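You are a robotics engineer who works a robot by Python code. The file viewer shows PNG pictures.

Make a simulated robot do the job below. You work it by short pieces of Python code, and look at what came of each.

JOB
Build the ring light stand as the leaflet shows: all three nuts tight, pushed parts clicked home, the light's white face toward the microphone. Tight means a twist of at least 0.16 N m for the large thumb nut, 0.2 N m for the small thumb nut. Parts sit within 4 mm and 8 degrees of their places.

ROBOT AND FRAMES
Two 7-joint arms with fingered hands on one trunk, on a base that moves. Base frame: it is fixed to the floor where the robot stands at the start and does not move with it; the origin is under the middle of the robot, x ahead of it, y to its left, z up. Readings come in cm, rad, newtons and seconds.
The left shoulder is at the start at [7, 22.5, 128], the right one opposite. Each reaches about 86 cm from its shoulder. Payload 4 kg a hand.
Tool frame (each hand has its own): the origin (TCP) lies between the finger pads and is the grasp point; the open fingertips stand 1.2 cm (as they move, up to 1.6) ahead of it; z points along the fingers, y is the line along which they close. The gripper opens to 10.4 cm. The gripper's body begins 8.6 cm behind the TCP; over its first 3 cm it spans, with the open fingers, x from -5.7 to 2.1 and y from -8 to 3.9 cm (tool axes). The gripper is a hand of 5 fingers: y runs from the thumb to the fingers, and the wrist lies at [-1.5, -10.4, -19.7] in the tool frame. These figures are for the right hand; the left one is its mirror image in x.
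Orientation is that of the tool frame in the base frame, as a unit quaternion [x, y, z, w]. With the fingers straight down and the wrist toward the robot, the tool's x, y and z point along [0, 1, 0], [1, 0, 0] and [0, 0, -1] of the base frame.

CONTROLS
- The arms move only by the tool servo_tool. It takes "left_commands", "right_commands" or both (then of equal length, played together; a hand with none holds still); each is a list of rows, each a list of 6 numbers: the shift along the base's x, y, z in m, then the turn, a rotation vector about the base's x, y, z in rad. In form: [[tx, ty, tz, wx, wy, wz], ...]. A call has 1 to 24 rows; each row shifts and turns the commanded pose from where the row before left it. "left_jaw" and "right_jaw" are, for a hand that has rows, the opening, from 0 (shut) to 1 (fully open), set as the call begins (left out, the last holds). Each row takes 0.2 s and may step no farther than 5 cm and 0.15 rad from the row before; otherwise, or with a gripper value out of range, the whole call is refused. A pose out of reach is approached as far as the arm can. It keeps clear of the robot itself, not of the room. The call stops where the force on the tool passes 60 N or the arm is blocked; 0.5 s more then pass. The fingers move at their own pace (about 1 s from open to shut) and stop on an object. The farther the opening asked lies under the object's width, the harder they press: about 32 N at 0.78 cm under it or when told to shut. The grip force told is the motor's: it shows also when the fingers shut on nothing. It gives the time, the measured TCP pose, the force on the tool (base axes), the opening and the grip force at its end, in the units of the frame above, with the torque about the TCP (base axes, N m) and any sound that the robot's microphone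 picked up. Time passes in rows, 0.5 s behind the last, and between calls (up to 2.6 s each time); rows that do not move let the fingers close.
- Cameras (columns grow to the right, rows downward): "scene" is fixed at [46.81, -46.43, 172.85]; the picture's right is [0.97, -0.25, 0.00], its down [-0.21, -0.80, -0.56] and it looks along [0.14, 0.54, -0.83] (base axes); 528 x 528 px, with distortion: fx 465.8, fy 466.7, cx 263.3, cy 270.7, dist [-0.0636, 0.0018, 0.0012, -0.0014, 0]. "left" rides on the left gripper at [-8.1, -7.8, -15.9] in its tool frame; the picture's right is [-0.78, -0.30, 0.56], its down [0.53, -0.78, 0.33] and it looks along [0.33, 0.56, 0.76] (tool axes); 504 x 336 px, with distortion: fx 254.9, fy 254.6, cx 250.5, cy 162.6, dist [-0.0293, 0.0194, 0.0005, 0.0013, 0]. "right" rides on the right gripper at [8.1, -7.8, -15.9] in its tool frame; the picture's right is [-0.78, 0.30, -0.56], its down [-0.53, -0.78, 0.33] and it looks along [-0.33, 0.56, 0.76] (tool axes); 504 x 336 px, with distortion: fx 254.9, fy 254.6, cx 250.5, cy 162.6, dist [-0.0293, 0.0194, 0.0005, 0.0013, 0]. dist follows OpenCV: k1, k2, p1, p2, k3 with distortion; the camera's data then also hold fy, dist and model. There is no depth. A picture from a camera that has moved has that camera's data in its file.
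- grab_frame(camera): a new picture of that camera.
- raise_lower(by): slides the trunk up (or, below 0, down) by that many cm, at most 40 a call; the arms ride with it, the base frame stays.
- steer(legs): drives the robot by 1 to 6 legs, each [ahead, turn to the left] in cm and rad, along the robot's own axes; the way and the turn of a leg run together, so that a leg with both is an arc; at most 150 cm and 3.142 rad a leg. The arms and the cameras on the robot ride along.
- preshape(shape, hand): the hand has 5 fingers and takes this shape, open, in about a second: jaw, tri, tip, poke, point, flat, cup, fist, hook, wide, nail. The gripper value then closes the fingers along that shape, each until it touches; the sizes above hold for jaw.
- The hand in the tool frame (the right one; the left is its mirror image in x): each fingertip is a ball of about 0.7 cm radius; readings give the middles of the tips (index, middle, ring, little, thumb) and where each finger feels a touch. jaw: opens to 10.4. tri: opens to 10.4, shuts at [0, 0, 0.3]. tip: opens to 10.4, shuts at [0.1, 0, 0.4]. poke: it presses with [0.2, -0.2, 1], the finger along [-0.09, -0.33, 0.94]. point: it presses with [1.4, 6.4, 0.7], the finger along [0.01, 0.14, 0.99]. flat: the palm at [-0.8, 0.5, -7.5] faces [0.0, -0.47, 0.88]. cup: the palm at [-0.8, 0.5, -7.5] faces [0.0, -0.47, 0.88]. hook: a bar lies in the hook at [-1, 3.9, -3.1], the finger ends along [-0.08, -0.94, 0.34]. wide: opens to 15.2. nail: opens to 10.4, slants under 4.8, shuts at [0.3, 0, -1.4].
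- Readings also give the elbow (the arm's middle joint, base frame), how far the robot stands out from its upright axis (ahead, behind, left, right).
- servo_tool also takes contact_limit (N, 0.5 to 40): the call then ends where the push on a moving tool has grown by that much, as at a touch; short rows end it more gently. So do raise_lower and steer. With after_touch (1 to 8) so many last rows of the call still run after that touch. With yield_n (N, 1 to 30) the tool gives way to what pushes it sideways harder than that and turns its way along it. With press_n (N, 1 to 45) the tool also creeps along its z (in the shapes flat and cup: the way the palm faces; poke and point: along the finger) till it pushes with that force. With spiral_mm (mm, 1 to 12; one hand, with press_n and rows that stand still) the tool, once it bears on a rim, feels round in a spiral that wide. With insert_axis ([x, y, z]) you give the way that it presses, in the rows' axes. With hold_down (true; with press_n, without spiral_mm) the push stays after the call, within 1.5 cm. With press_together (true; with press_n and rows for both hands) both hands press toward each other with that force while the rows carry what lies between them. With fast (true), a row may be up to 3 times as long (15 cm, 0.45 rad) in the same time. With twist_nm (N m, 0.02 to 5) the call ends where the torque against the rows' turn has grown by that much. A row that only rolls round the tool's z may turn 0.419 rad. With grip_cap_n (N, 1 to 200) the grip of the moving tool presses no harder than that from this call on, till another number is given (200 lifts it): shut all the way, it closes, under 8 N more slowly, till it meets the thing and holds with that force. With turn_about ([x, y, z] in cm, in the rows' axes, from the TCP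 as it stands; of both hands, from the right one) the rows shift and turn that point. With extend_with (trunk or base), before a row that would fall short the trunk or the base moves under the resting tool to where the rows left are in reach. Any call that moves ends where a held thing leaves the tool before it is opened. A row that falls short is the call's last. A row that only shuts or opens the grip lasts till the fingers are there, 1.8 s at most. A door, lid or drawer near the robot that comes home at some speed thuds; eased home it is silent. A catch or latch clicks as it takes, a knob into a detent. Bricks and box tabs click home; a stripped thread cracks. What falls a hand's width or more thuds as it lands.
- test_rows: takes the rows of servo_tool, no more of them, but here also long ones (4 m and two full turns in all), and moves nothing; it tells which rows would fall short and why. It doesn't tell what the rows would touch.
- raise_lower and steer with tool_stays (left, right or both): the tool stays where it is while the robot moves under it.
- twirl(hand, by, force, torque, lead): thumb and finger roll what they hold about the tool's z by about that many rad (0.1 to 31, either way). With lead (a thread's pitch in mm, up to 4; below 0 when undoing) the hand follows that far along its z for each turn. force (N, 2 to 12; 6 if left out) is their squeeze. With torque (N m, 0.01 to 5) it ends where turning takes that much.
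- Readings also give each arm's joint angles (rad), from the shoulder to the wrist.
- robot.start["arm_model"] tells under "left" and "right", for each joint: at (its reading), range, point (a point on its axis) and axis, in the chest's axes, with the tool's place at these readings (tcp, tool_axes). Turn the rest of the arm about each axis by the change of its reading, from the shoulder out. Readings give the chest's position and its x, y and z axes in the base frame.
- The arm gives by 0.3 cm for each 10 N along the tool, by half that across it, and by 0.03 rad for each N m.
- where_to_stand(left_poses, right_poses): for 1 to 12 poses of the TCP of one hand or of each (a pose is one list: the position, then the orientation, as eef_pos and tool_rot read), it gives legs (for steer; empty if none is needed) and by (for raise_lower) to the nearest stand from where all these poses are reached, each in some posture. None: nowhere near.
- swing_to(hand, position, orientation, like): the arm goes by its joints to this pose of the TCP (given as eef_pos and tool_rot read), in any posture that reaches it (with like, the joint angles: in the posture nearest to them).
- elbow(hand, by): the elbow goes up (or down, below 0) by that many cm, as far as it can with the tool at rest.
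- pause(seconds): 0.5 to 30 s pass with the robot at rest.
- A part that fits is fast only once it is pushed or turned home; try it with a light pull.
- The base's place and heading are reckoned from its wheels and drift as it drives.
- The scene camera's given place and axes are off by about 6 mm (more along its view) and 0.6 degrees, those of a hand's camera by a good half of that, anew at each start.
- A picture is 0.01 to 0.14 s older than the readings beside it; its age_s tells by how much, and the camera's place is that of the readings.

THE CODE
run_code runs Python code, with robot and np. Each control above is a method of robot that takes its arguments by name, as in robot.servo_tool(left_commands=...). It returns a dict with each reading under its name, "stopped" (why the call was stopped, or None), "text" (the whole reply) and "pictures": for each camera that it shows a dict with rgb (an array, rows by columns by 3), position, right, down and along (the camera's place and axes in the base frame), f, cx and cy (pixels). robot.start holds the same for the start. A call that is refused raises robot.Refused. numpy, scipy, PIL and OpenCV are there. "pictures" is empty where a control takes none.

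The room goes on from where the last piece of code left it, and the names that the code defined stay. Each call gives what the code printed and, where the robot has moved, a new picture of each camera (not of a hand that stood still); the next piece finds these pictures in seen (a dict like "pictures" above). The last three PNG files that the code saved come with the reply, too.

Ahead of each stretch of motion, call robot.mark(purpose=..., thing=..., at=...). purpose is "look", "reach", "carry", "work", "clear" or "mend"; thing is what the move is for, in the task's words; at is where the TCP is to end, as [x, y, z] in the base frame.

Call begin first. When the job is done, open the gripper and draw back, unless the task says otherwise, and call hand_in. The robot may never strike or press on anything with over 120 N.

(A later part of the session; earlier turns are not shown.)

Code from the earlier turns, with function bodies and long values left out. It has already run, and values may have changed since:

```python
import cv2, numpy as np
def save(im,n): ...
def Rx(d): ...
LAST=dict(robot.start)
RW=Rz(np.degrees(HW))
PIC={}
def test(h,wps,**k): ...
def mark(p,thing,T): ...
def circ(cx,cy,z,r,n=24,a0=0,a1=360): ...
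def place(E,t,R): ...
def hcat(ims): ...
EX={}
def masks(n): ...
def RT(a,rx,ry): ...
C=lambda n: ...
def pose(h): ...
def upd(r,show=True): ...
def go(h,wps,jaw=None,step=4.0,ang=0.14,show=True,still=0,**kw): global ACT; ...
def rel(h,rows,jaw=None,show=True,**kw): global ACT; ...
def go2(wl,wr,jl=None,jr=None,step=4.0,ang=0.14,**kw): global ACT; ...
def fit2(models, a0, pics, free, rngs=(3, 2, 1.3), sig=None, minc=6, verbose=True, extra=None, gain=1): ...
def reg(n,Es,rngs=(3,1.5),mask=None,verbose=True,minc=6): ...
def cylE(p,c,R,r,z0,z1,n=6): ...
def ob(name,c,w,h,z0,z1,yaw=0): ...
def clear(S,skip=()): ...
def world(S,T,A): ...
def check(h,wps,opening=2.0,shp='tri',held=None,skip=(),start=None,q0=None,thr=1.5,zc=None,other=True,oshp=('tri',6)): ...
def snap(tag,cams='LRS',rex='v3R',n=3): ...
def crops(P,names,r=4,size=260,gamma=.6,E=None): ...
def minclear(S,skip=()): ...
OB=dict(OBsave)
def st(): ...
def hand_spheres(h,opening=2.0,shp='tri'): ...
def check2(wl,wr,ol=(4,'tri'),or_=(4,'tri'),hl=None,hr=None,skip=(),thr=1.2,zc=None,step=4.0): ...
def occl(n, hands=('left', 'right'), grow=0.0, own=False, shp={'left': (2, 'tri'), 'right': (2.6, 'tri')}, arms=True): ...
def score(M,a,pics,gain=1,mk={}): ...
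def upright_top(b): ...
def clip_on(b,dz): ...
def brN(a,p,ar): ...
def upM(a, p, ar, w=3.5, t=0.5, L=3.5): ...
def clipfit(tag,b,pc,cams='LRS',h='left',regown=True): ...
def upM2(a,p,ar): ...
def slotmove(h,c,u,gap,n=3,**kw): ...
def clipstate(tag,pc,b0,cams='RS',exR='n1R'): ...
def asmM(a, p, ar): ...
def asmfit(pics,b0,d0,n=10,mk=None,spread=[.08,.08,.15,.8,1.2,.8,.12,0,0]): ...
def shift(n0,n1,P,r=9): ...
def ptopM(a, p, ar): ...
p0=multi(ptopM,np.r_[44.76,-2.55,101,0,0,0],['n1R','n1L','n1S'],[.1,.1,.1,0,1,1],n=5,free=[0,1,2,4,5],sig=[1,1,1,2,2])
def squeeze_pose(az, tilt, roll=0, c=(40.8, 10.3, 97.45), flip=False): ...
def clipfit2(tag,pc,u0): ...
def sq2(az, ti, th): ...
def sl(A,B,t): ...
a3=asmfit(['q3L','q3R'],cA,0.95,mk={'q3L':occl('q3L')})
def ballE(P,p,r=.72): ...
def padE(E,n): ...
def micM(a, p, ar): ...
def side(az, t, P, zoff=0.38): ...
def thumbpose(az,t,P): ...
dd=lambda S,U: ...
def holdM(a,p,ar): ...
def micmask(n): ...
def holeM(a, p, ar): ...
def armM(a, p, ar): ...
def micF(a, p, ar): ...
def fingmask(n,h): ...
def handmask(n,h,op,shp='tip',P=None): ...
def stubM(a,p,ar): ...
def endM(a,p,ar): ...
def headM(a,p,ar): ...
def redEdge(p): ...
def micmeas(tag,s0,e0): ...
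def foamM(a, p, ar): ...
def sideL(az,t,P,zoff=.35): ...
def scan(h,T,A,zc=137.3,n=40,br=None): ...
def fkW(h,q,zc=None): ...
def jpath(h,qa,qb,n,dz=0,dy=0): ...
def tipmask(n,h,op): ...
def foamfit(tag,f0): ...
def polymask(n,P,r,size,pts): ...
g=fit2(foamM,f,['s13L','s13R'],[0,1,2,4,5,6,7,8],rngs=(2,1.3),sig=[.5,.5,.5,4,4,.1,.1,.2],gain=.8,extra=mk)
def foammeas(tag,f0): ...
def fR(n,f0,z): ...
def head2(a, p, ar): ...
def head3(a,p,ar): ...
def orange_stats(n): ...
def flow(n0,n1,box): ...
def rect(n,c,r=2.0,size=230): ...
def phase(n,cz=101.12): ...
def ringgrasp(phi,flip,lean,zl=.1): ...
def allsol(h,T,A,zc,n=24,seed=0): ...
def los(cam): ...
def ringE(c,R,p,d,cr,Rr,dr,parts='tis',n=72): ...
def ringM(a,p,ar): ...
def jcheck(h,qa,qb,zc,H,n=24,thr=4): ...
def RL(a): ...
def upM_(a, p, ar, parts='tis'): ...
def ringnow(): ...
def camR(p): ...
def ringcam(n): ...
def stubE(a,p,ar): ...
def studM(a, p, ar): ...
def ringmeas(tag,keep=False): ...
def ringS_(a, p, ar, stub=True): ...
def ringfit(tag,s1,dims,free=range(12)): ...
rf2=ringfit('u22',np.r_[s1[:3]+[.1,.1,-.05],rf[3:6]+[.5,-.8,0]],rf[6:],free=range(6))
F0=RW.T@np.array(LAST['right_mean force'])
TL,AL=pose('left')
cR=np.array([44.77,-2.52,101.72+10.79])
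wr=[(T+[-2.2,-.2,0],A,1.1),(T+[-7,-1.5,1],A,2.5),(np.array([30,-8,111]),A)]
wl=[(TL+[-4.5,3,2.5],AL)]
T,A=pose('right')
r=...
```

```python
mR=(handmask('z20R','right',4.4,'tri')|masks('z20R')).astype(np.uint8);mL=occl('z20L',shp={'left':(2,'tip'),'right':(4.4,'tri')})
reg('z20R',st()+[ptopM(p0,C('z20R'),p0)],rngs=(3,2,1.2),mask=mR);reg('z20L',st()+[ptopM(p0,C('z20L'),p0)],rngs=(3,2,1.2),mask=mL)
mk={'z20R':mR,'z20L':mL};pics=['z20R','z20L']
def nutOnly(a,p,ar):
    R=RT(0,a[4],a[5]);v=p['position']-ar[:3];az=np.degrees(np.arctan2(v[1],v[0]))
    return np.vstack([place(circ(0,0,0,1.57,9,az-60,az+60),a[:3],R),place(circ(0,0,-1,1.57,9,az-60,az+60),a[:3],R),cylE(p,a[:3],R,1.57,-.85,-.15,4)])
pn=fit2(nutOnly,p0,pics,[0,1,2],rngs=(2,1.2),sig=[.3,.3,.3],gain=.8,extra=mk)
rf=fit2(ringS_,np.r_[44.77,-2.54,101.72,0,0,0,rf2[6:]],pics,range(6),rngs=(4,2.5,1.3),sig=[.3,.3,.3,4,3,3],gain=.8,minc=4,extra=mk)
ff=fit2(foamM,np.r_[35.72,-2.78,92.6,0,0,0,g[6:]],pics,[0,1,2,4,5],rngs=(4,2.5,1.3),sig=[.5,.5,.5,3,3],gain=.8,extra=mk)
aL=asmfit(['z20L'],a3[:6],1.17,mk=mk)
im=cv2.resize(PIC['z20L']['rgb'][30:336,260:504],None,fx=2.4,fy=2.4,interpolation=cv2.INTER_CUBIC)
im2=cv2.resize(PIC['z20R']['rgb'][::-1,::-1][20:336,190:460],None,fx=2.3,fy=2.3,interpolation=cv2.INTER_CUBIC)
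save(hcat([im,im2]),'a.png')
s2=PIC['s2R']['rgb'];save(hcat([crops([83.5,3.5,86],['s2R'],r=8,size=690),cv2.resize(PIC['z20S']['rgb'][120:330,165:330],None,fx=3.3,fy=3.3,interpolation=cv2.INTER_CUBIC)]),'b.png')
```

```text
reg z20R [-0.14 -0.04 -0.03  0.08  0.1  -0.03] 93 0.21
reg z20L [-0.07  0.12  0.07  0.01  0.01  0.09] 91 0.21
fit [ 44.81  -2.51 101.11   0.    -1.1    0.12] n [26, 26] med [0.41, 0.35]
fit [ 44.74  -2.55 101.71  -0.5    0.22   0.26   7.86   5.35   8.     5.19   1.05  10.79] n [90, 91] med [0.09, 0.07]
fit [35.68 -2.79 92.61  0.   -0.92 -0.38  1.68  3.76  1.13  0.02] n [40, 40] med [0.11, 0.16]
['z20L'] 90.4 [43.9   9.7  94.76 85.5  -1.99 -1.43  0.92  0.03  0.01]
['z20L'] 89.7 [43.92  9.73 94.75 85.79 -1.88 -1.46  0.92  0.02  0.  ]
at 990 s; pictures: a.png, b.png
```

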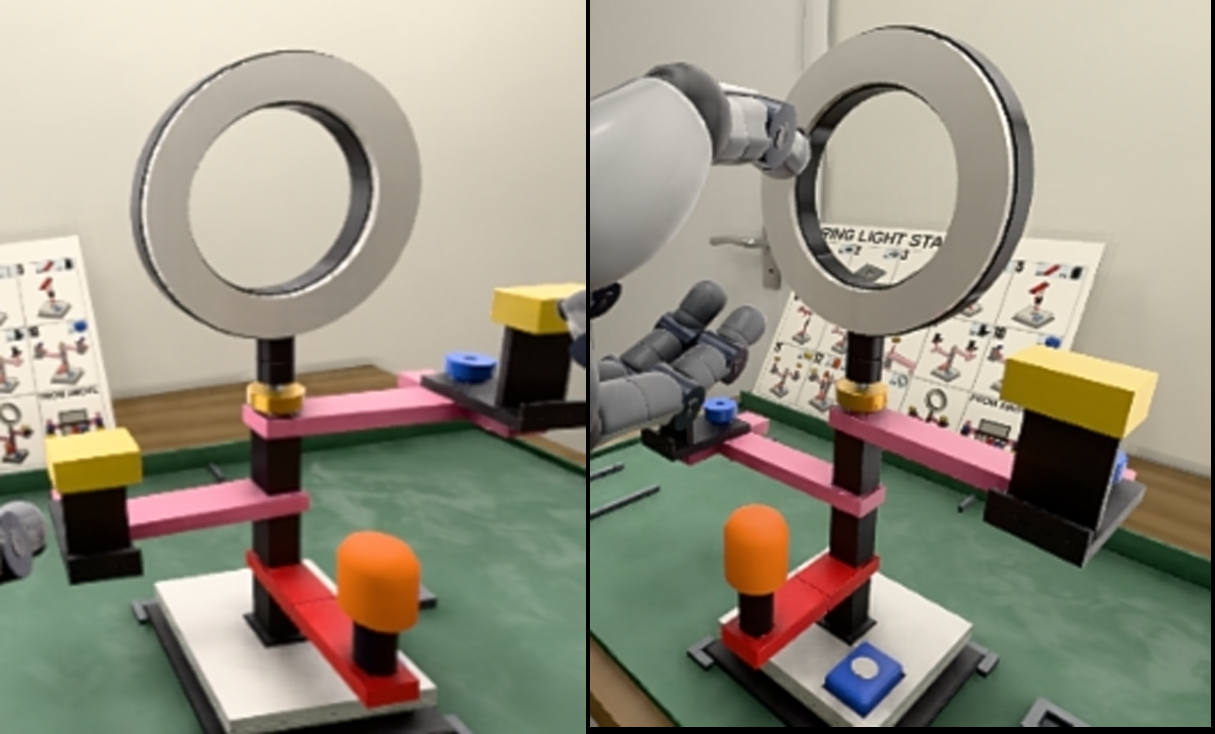

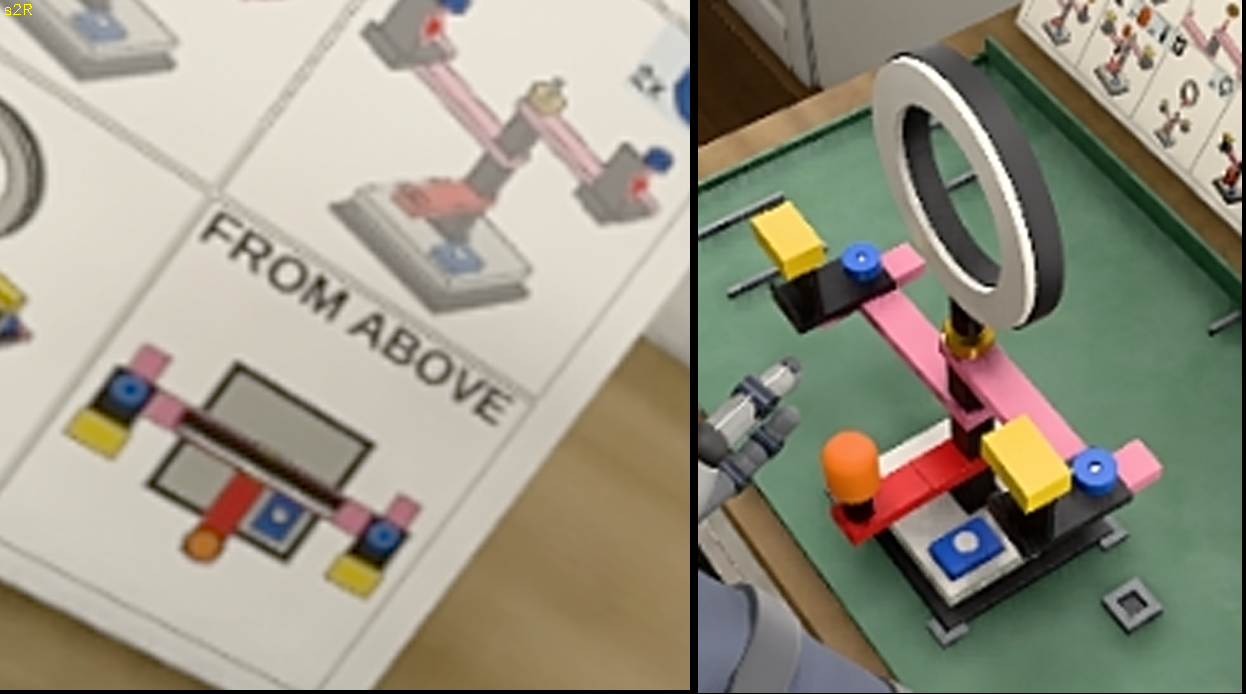

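```python
print('before the click');b_=asmfit(['q3R'],a3[:6],1.05,n=8)
print('after')
for pp in(['r3R'],['r5R'],['s10R'],['u20R'],['u21R'],['u20R','t20L'],['z20L','z20R','z20S']):
    try:b_=asmfit(pp,a3[:6],1.05,n=8,mk={'z20R':mR,'z20L':mL})
    except Exception as e:print(pp,e)
def rig(n,dp):
    a=fit2(asmM,np.r_[a3[:6],dp,0,0],[n],range(6),rngs=(3,2,1.3),sig=[.2,.2,.3,2,2,2],gain=.7,verbose=False);return a,score(asmM,a,[n],.7,{})
ims=[]
for n in('r3R','u20R'):
    o=[rig(n,dp) for dp in(.9,1.05,1.2,1.35)];print(n,[round(s,1) for a,s in o]);a=o[2][0]
    ims.append(crops([40.5,10.1,98.3],[n],r=5.5,size=690,E=lambda p:[asmM(a,p,a)]))
save(hcat(ims),'a.png')
```

```text
before the click
['q3R'] 118.2 [44.36 10.18 94.32 87.64  0.57 -0.31  0.82  0.02 -0.  ]
['q3R'] 118.1 [44.35 10.15 94.31 87.71  0.64 -0.23  0.81  0.03 -0.  ]
after
['r3R'] 126.8 [44.27  9.79 94.67 87.82 -0.56 -0.14  1.25 -0.03  0.02]
['r3R'] 126.8 [44.27  9.79 94.67 87.81 -0.54 -0.14  1.25 -0.03  0.02]
['r5R'] 127.1 [44.2   9.76 94.67 88.29 -0.71  0.06  1.18 -0.05  0.02]
['r5R'] 127.1 [44.2   9.77 94.67 88.32 -0.72  0.02  1.17 -0.05  0.02]
['s10R'] 121.2 [44.18  9.72 94.79 87.92  0.4  -0.11  1.23 -0.03  0.04]
['s10R'] 121.2 [44.18  9.72 94.8  87.92  0.41 -0.12  1.23 -0.03  0.04]
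['u20R'] 115.6 [44.35 10.04 94.52 88.45 -0.43 -0.82  1.13 -0.04  0.01]
['u20R'] 114.8 [44.3   9.95 94.58 88.48 -0.48 -0.67  1.15 -0.04  0.01]
['u21R'] 86.8 [44.32  9.97 94.59 88.95  0.27 -0.97  1.14 -0.04  0.01]
['u21R'] 86.6 [44.27  9.95 94.64 88.87  1.41 -0.51  1.15  0.   -0.  ]
['u20R', 't20L'] 169.4 [44.3   9.94 94.6  88.33 -0.37 -0.66  1.17 -0.04 -0.01]
['u20R', 't20L'] 169.0 [44.31  9.94 94.6  88.33 -0.4  -0.7   1.16 -0.04 -0.01]
['z20L', 'z20R', 'z20S'] 235.0 [44.41 10.07 94.44 88.71  0.29 -1.64  0.87 -0.04 -0.02]
['z20L', 'z20R', 'z20S'] 234.9 [44.41 10.07 94.44 88.67  0.26 -1.66  0.87 -0.04 -0.02]
r3R [np.float64(106.9), np.float64(118.2), np.float64(124.3), np.float64(124.6)]
u20R [np.float64(106.6), np.float64(112.8), np.float64(113.7), np.float64(112.9)]
at 990 s; pictures: a.png
```

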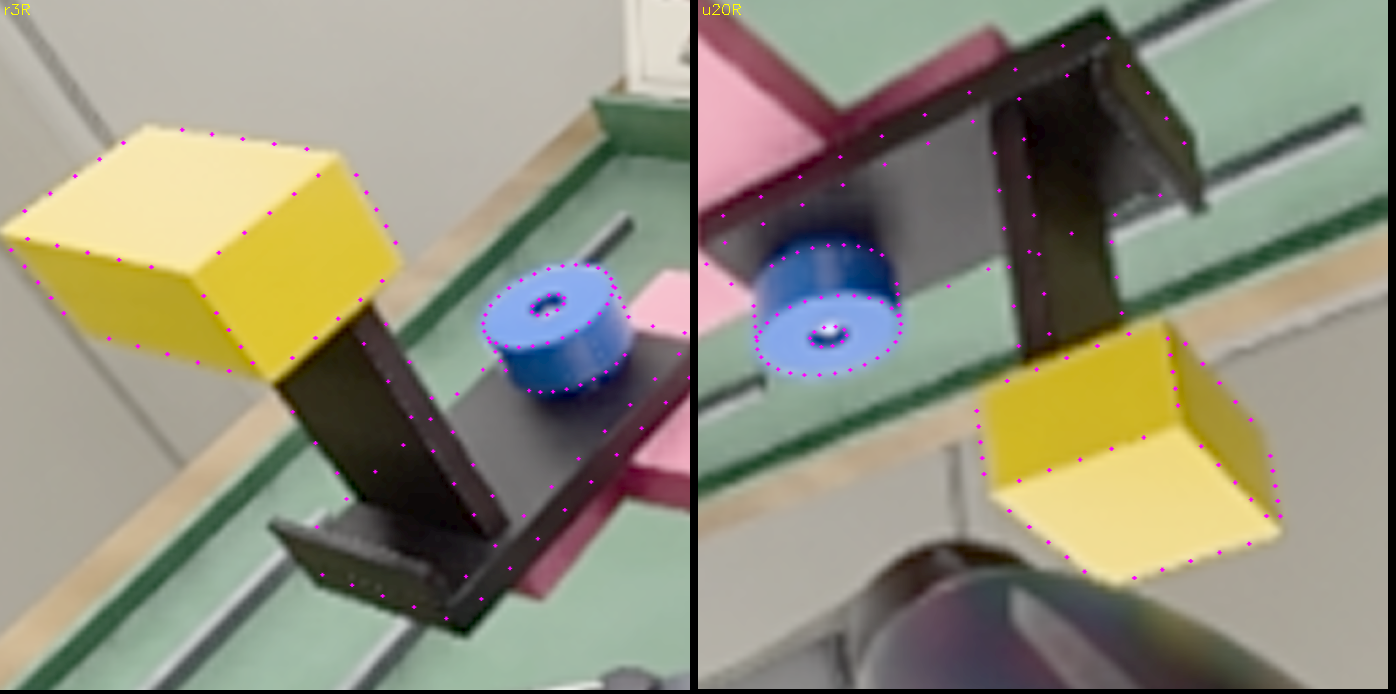

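```python
for nm,box in dict(clipL=(178,178,207,208),bracketL=(186,203,226,222),clipR=(248,242,281,275),remote=(232,274,262,298),foam=(198,247,224,275)).items():print(nm,flow('t20S','z20S',box))
b_=asmfit(['t20L'],a3[:6],1.05,n=6)
b_=asmfit(['z20S'],a3[:6],1.05,n=6);b2=asmfit(['t20S'],a3[:6],1.05,n=6)
save(hcat([crops([40.5,10.1,98.3],[n],r=6,size=460) for n in('t20S','z20S','z20L')]),'a.png')
```

```text
clipL [ 0.08 -0.05]
bracketL [-0.03  0.01]
clipR [0.23 0.15]
remote [0.09 0.02]
foam [ 0.1  -0.15]
['t20L'] 78.8 [44.43 10.04 94.79 89.08  0.03 -1.53  1.2  -0.01 -0.03]
['t20L'] 64.9 [44.56  9.87 94.67 87.92 -0.81 -1.72  1.1   0.    0.01]
['z20S'] 136.2 [44.4  10.06 94.5  88.25  0.08 -1.21  1.01 -0.02  0.  ]
['z20S'] 135.6 [44.37  9.99 94.58 88.15 -0.09 -1.14  1.05 -0.02  0.01]
['t20S'] 136.5 [44.37  9.95 94.64 87.92 -0.02 -1.38  1.05 -0.02  0.01]
['t20S'] 136.5 [44.37  9.95 94.63 87.94 -0.05 -1.24  1.08 -0.01  0.  ]
at 990 s; pictures: a.png
```

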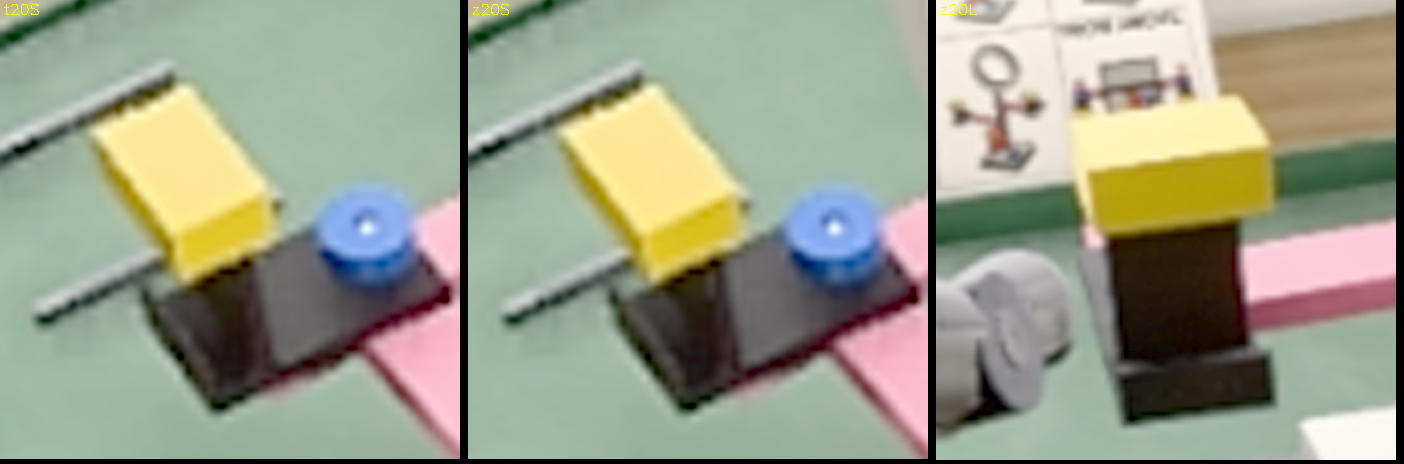

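Request:
hand_in()

```text
Handed in.
```

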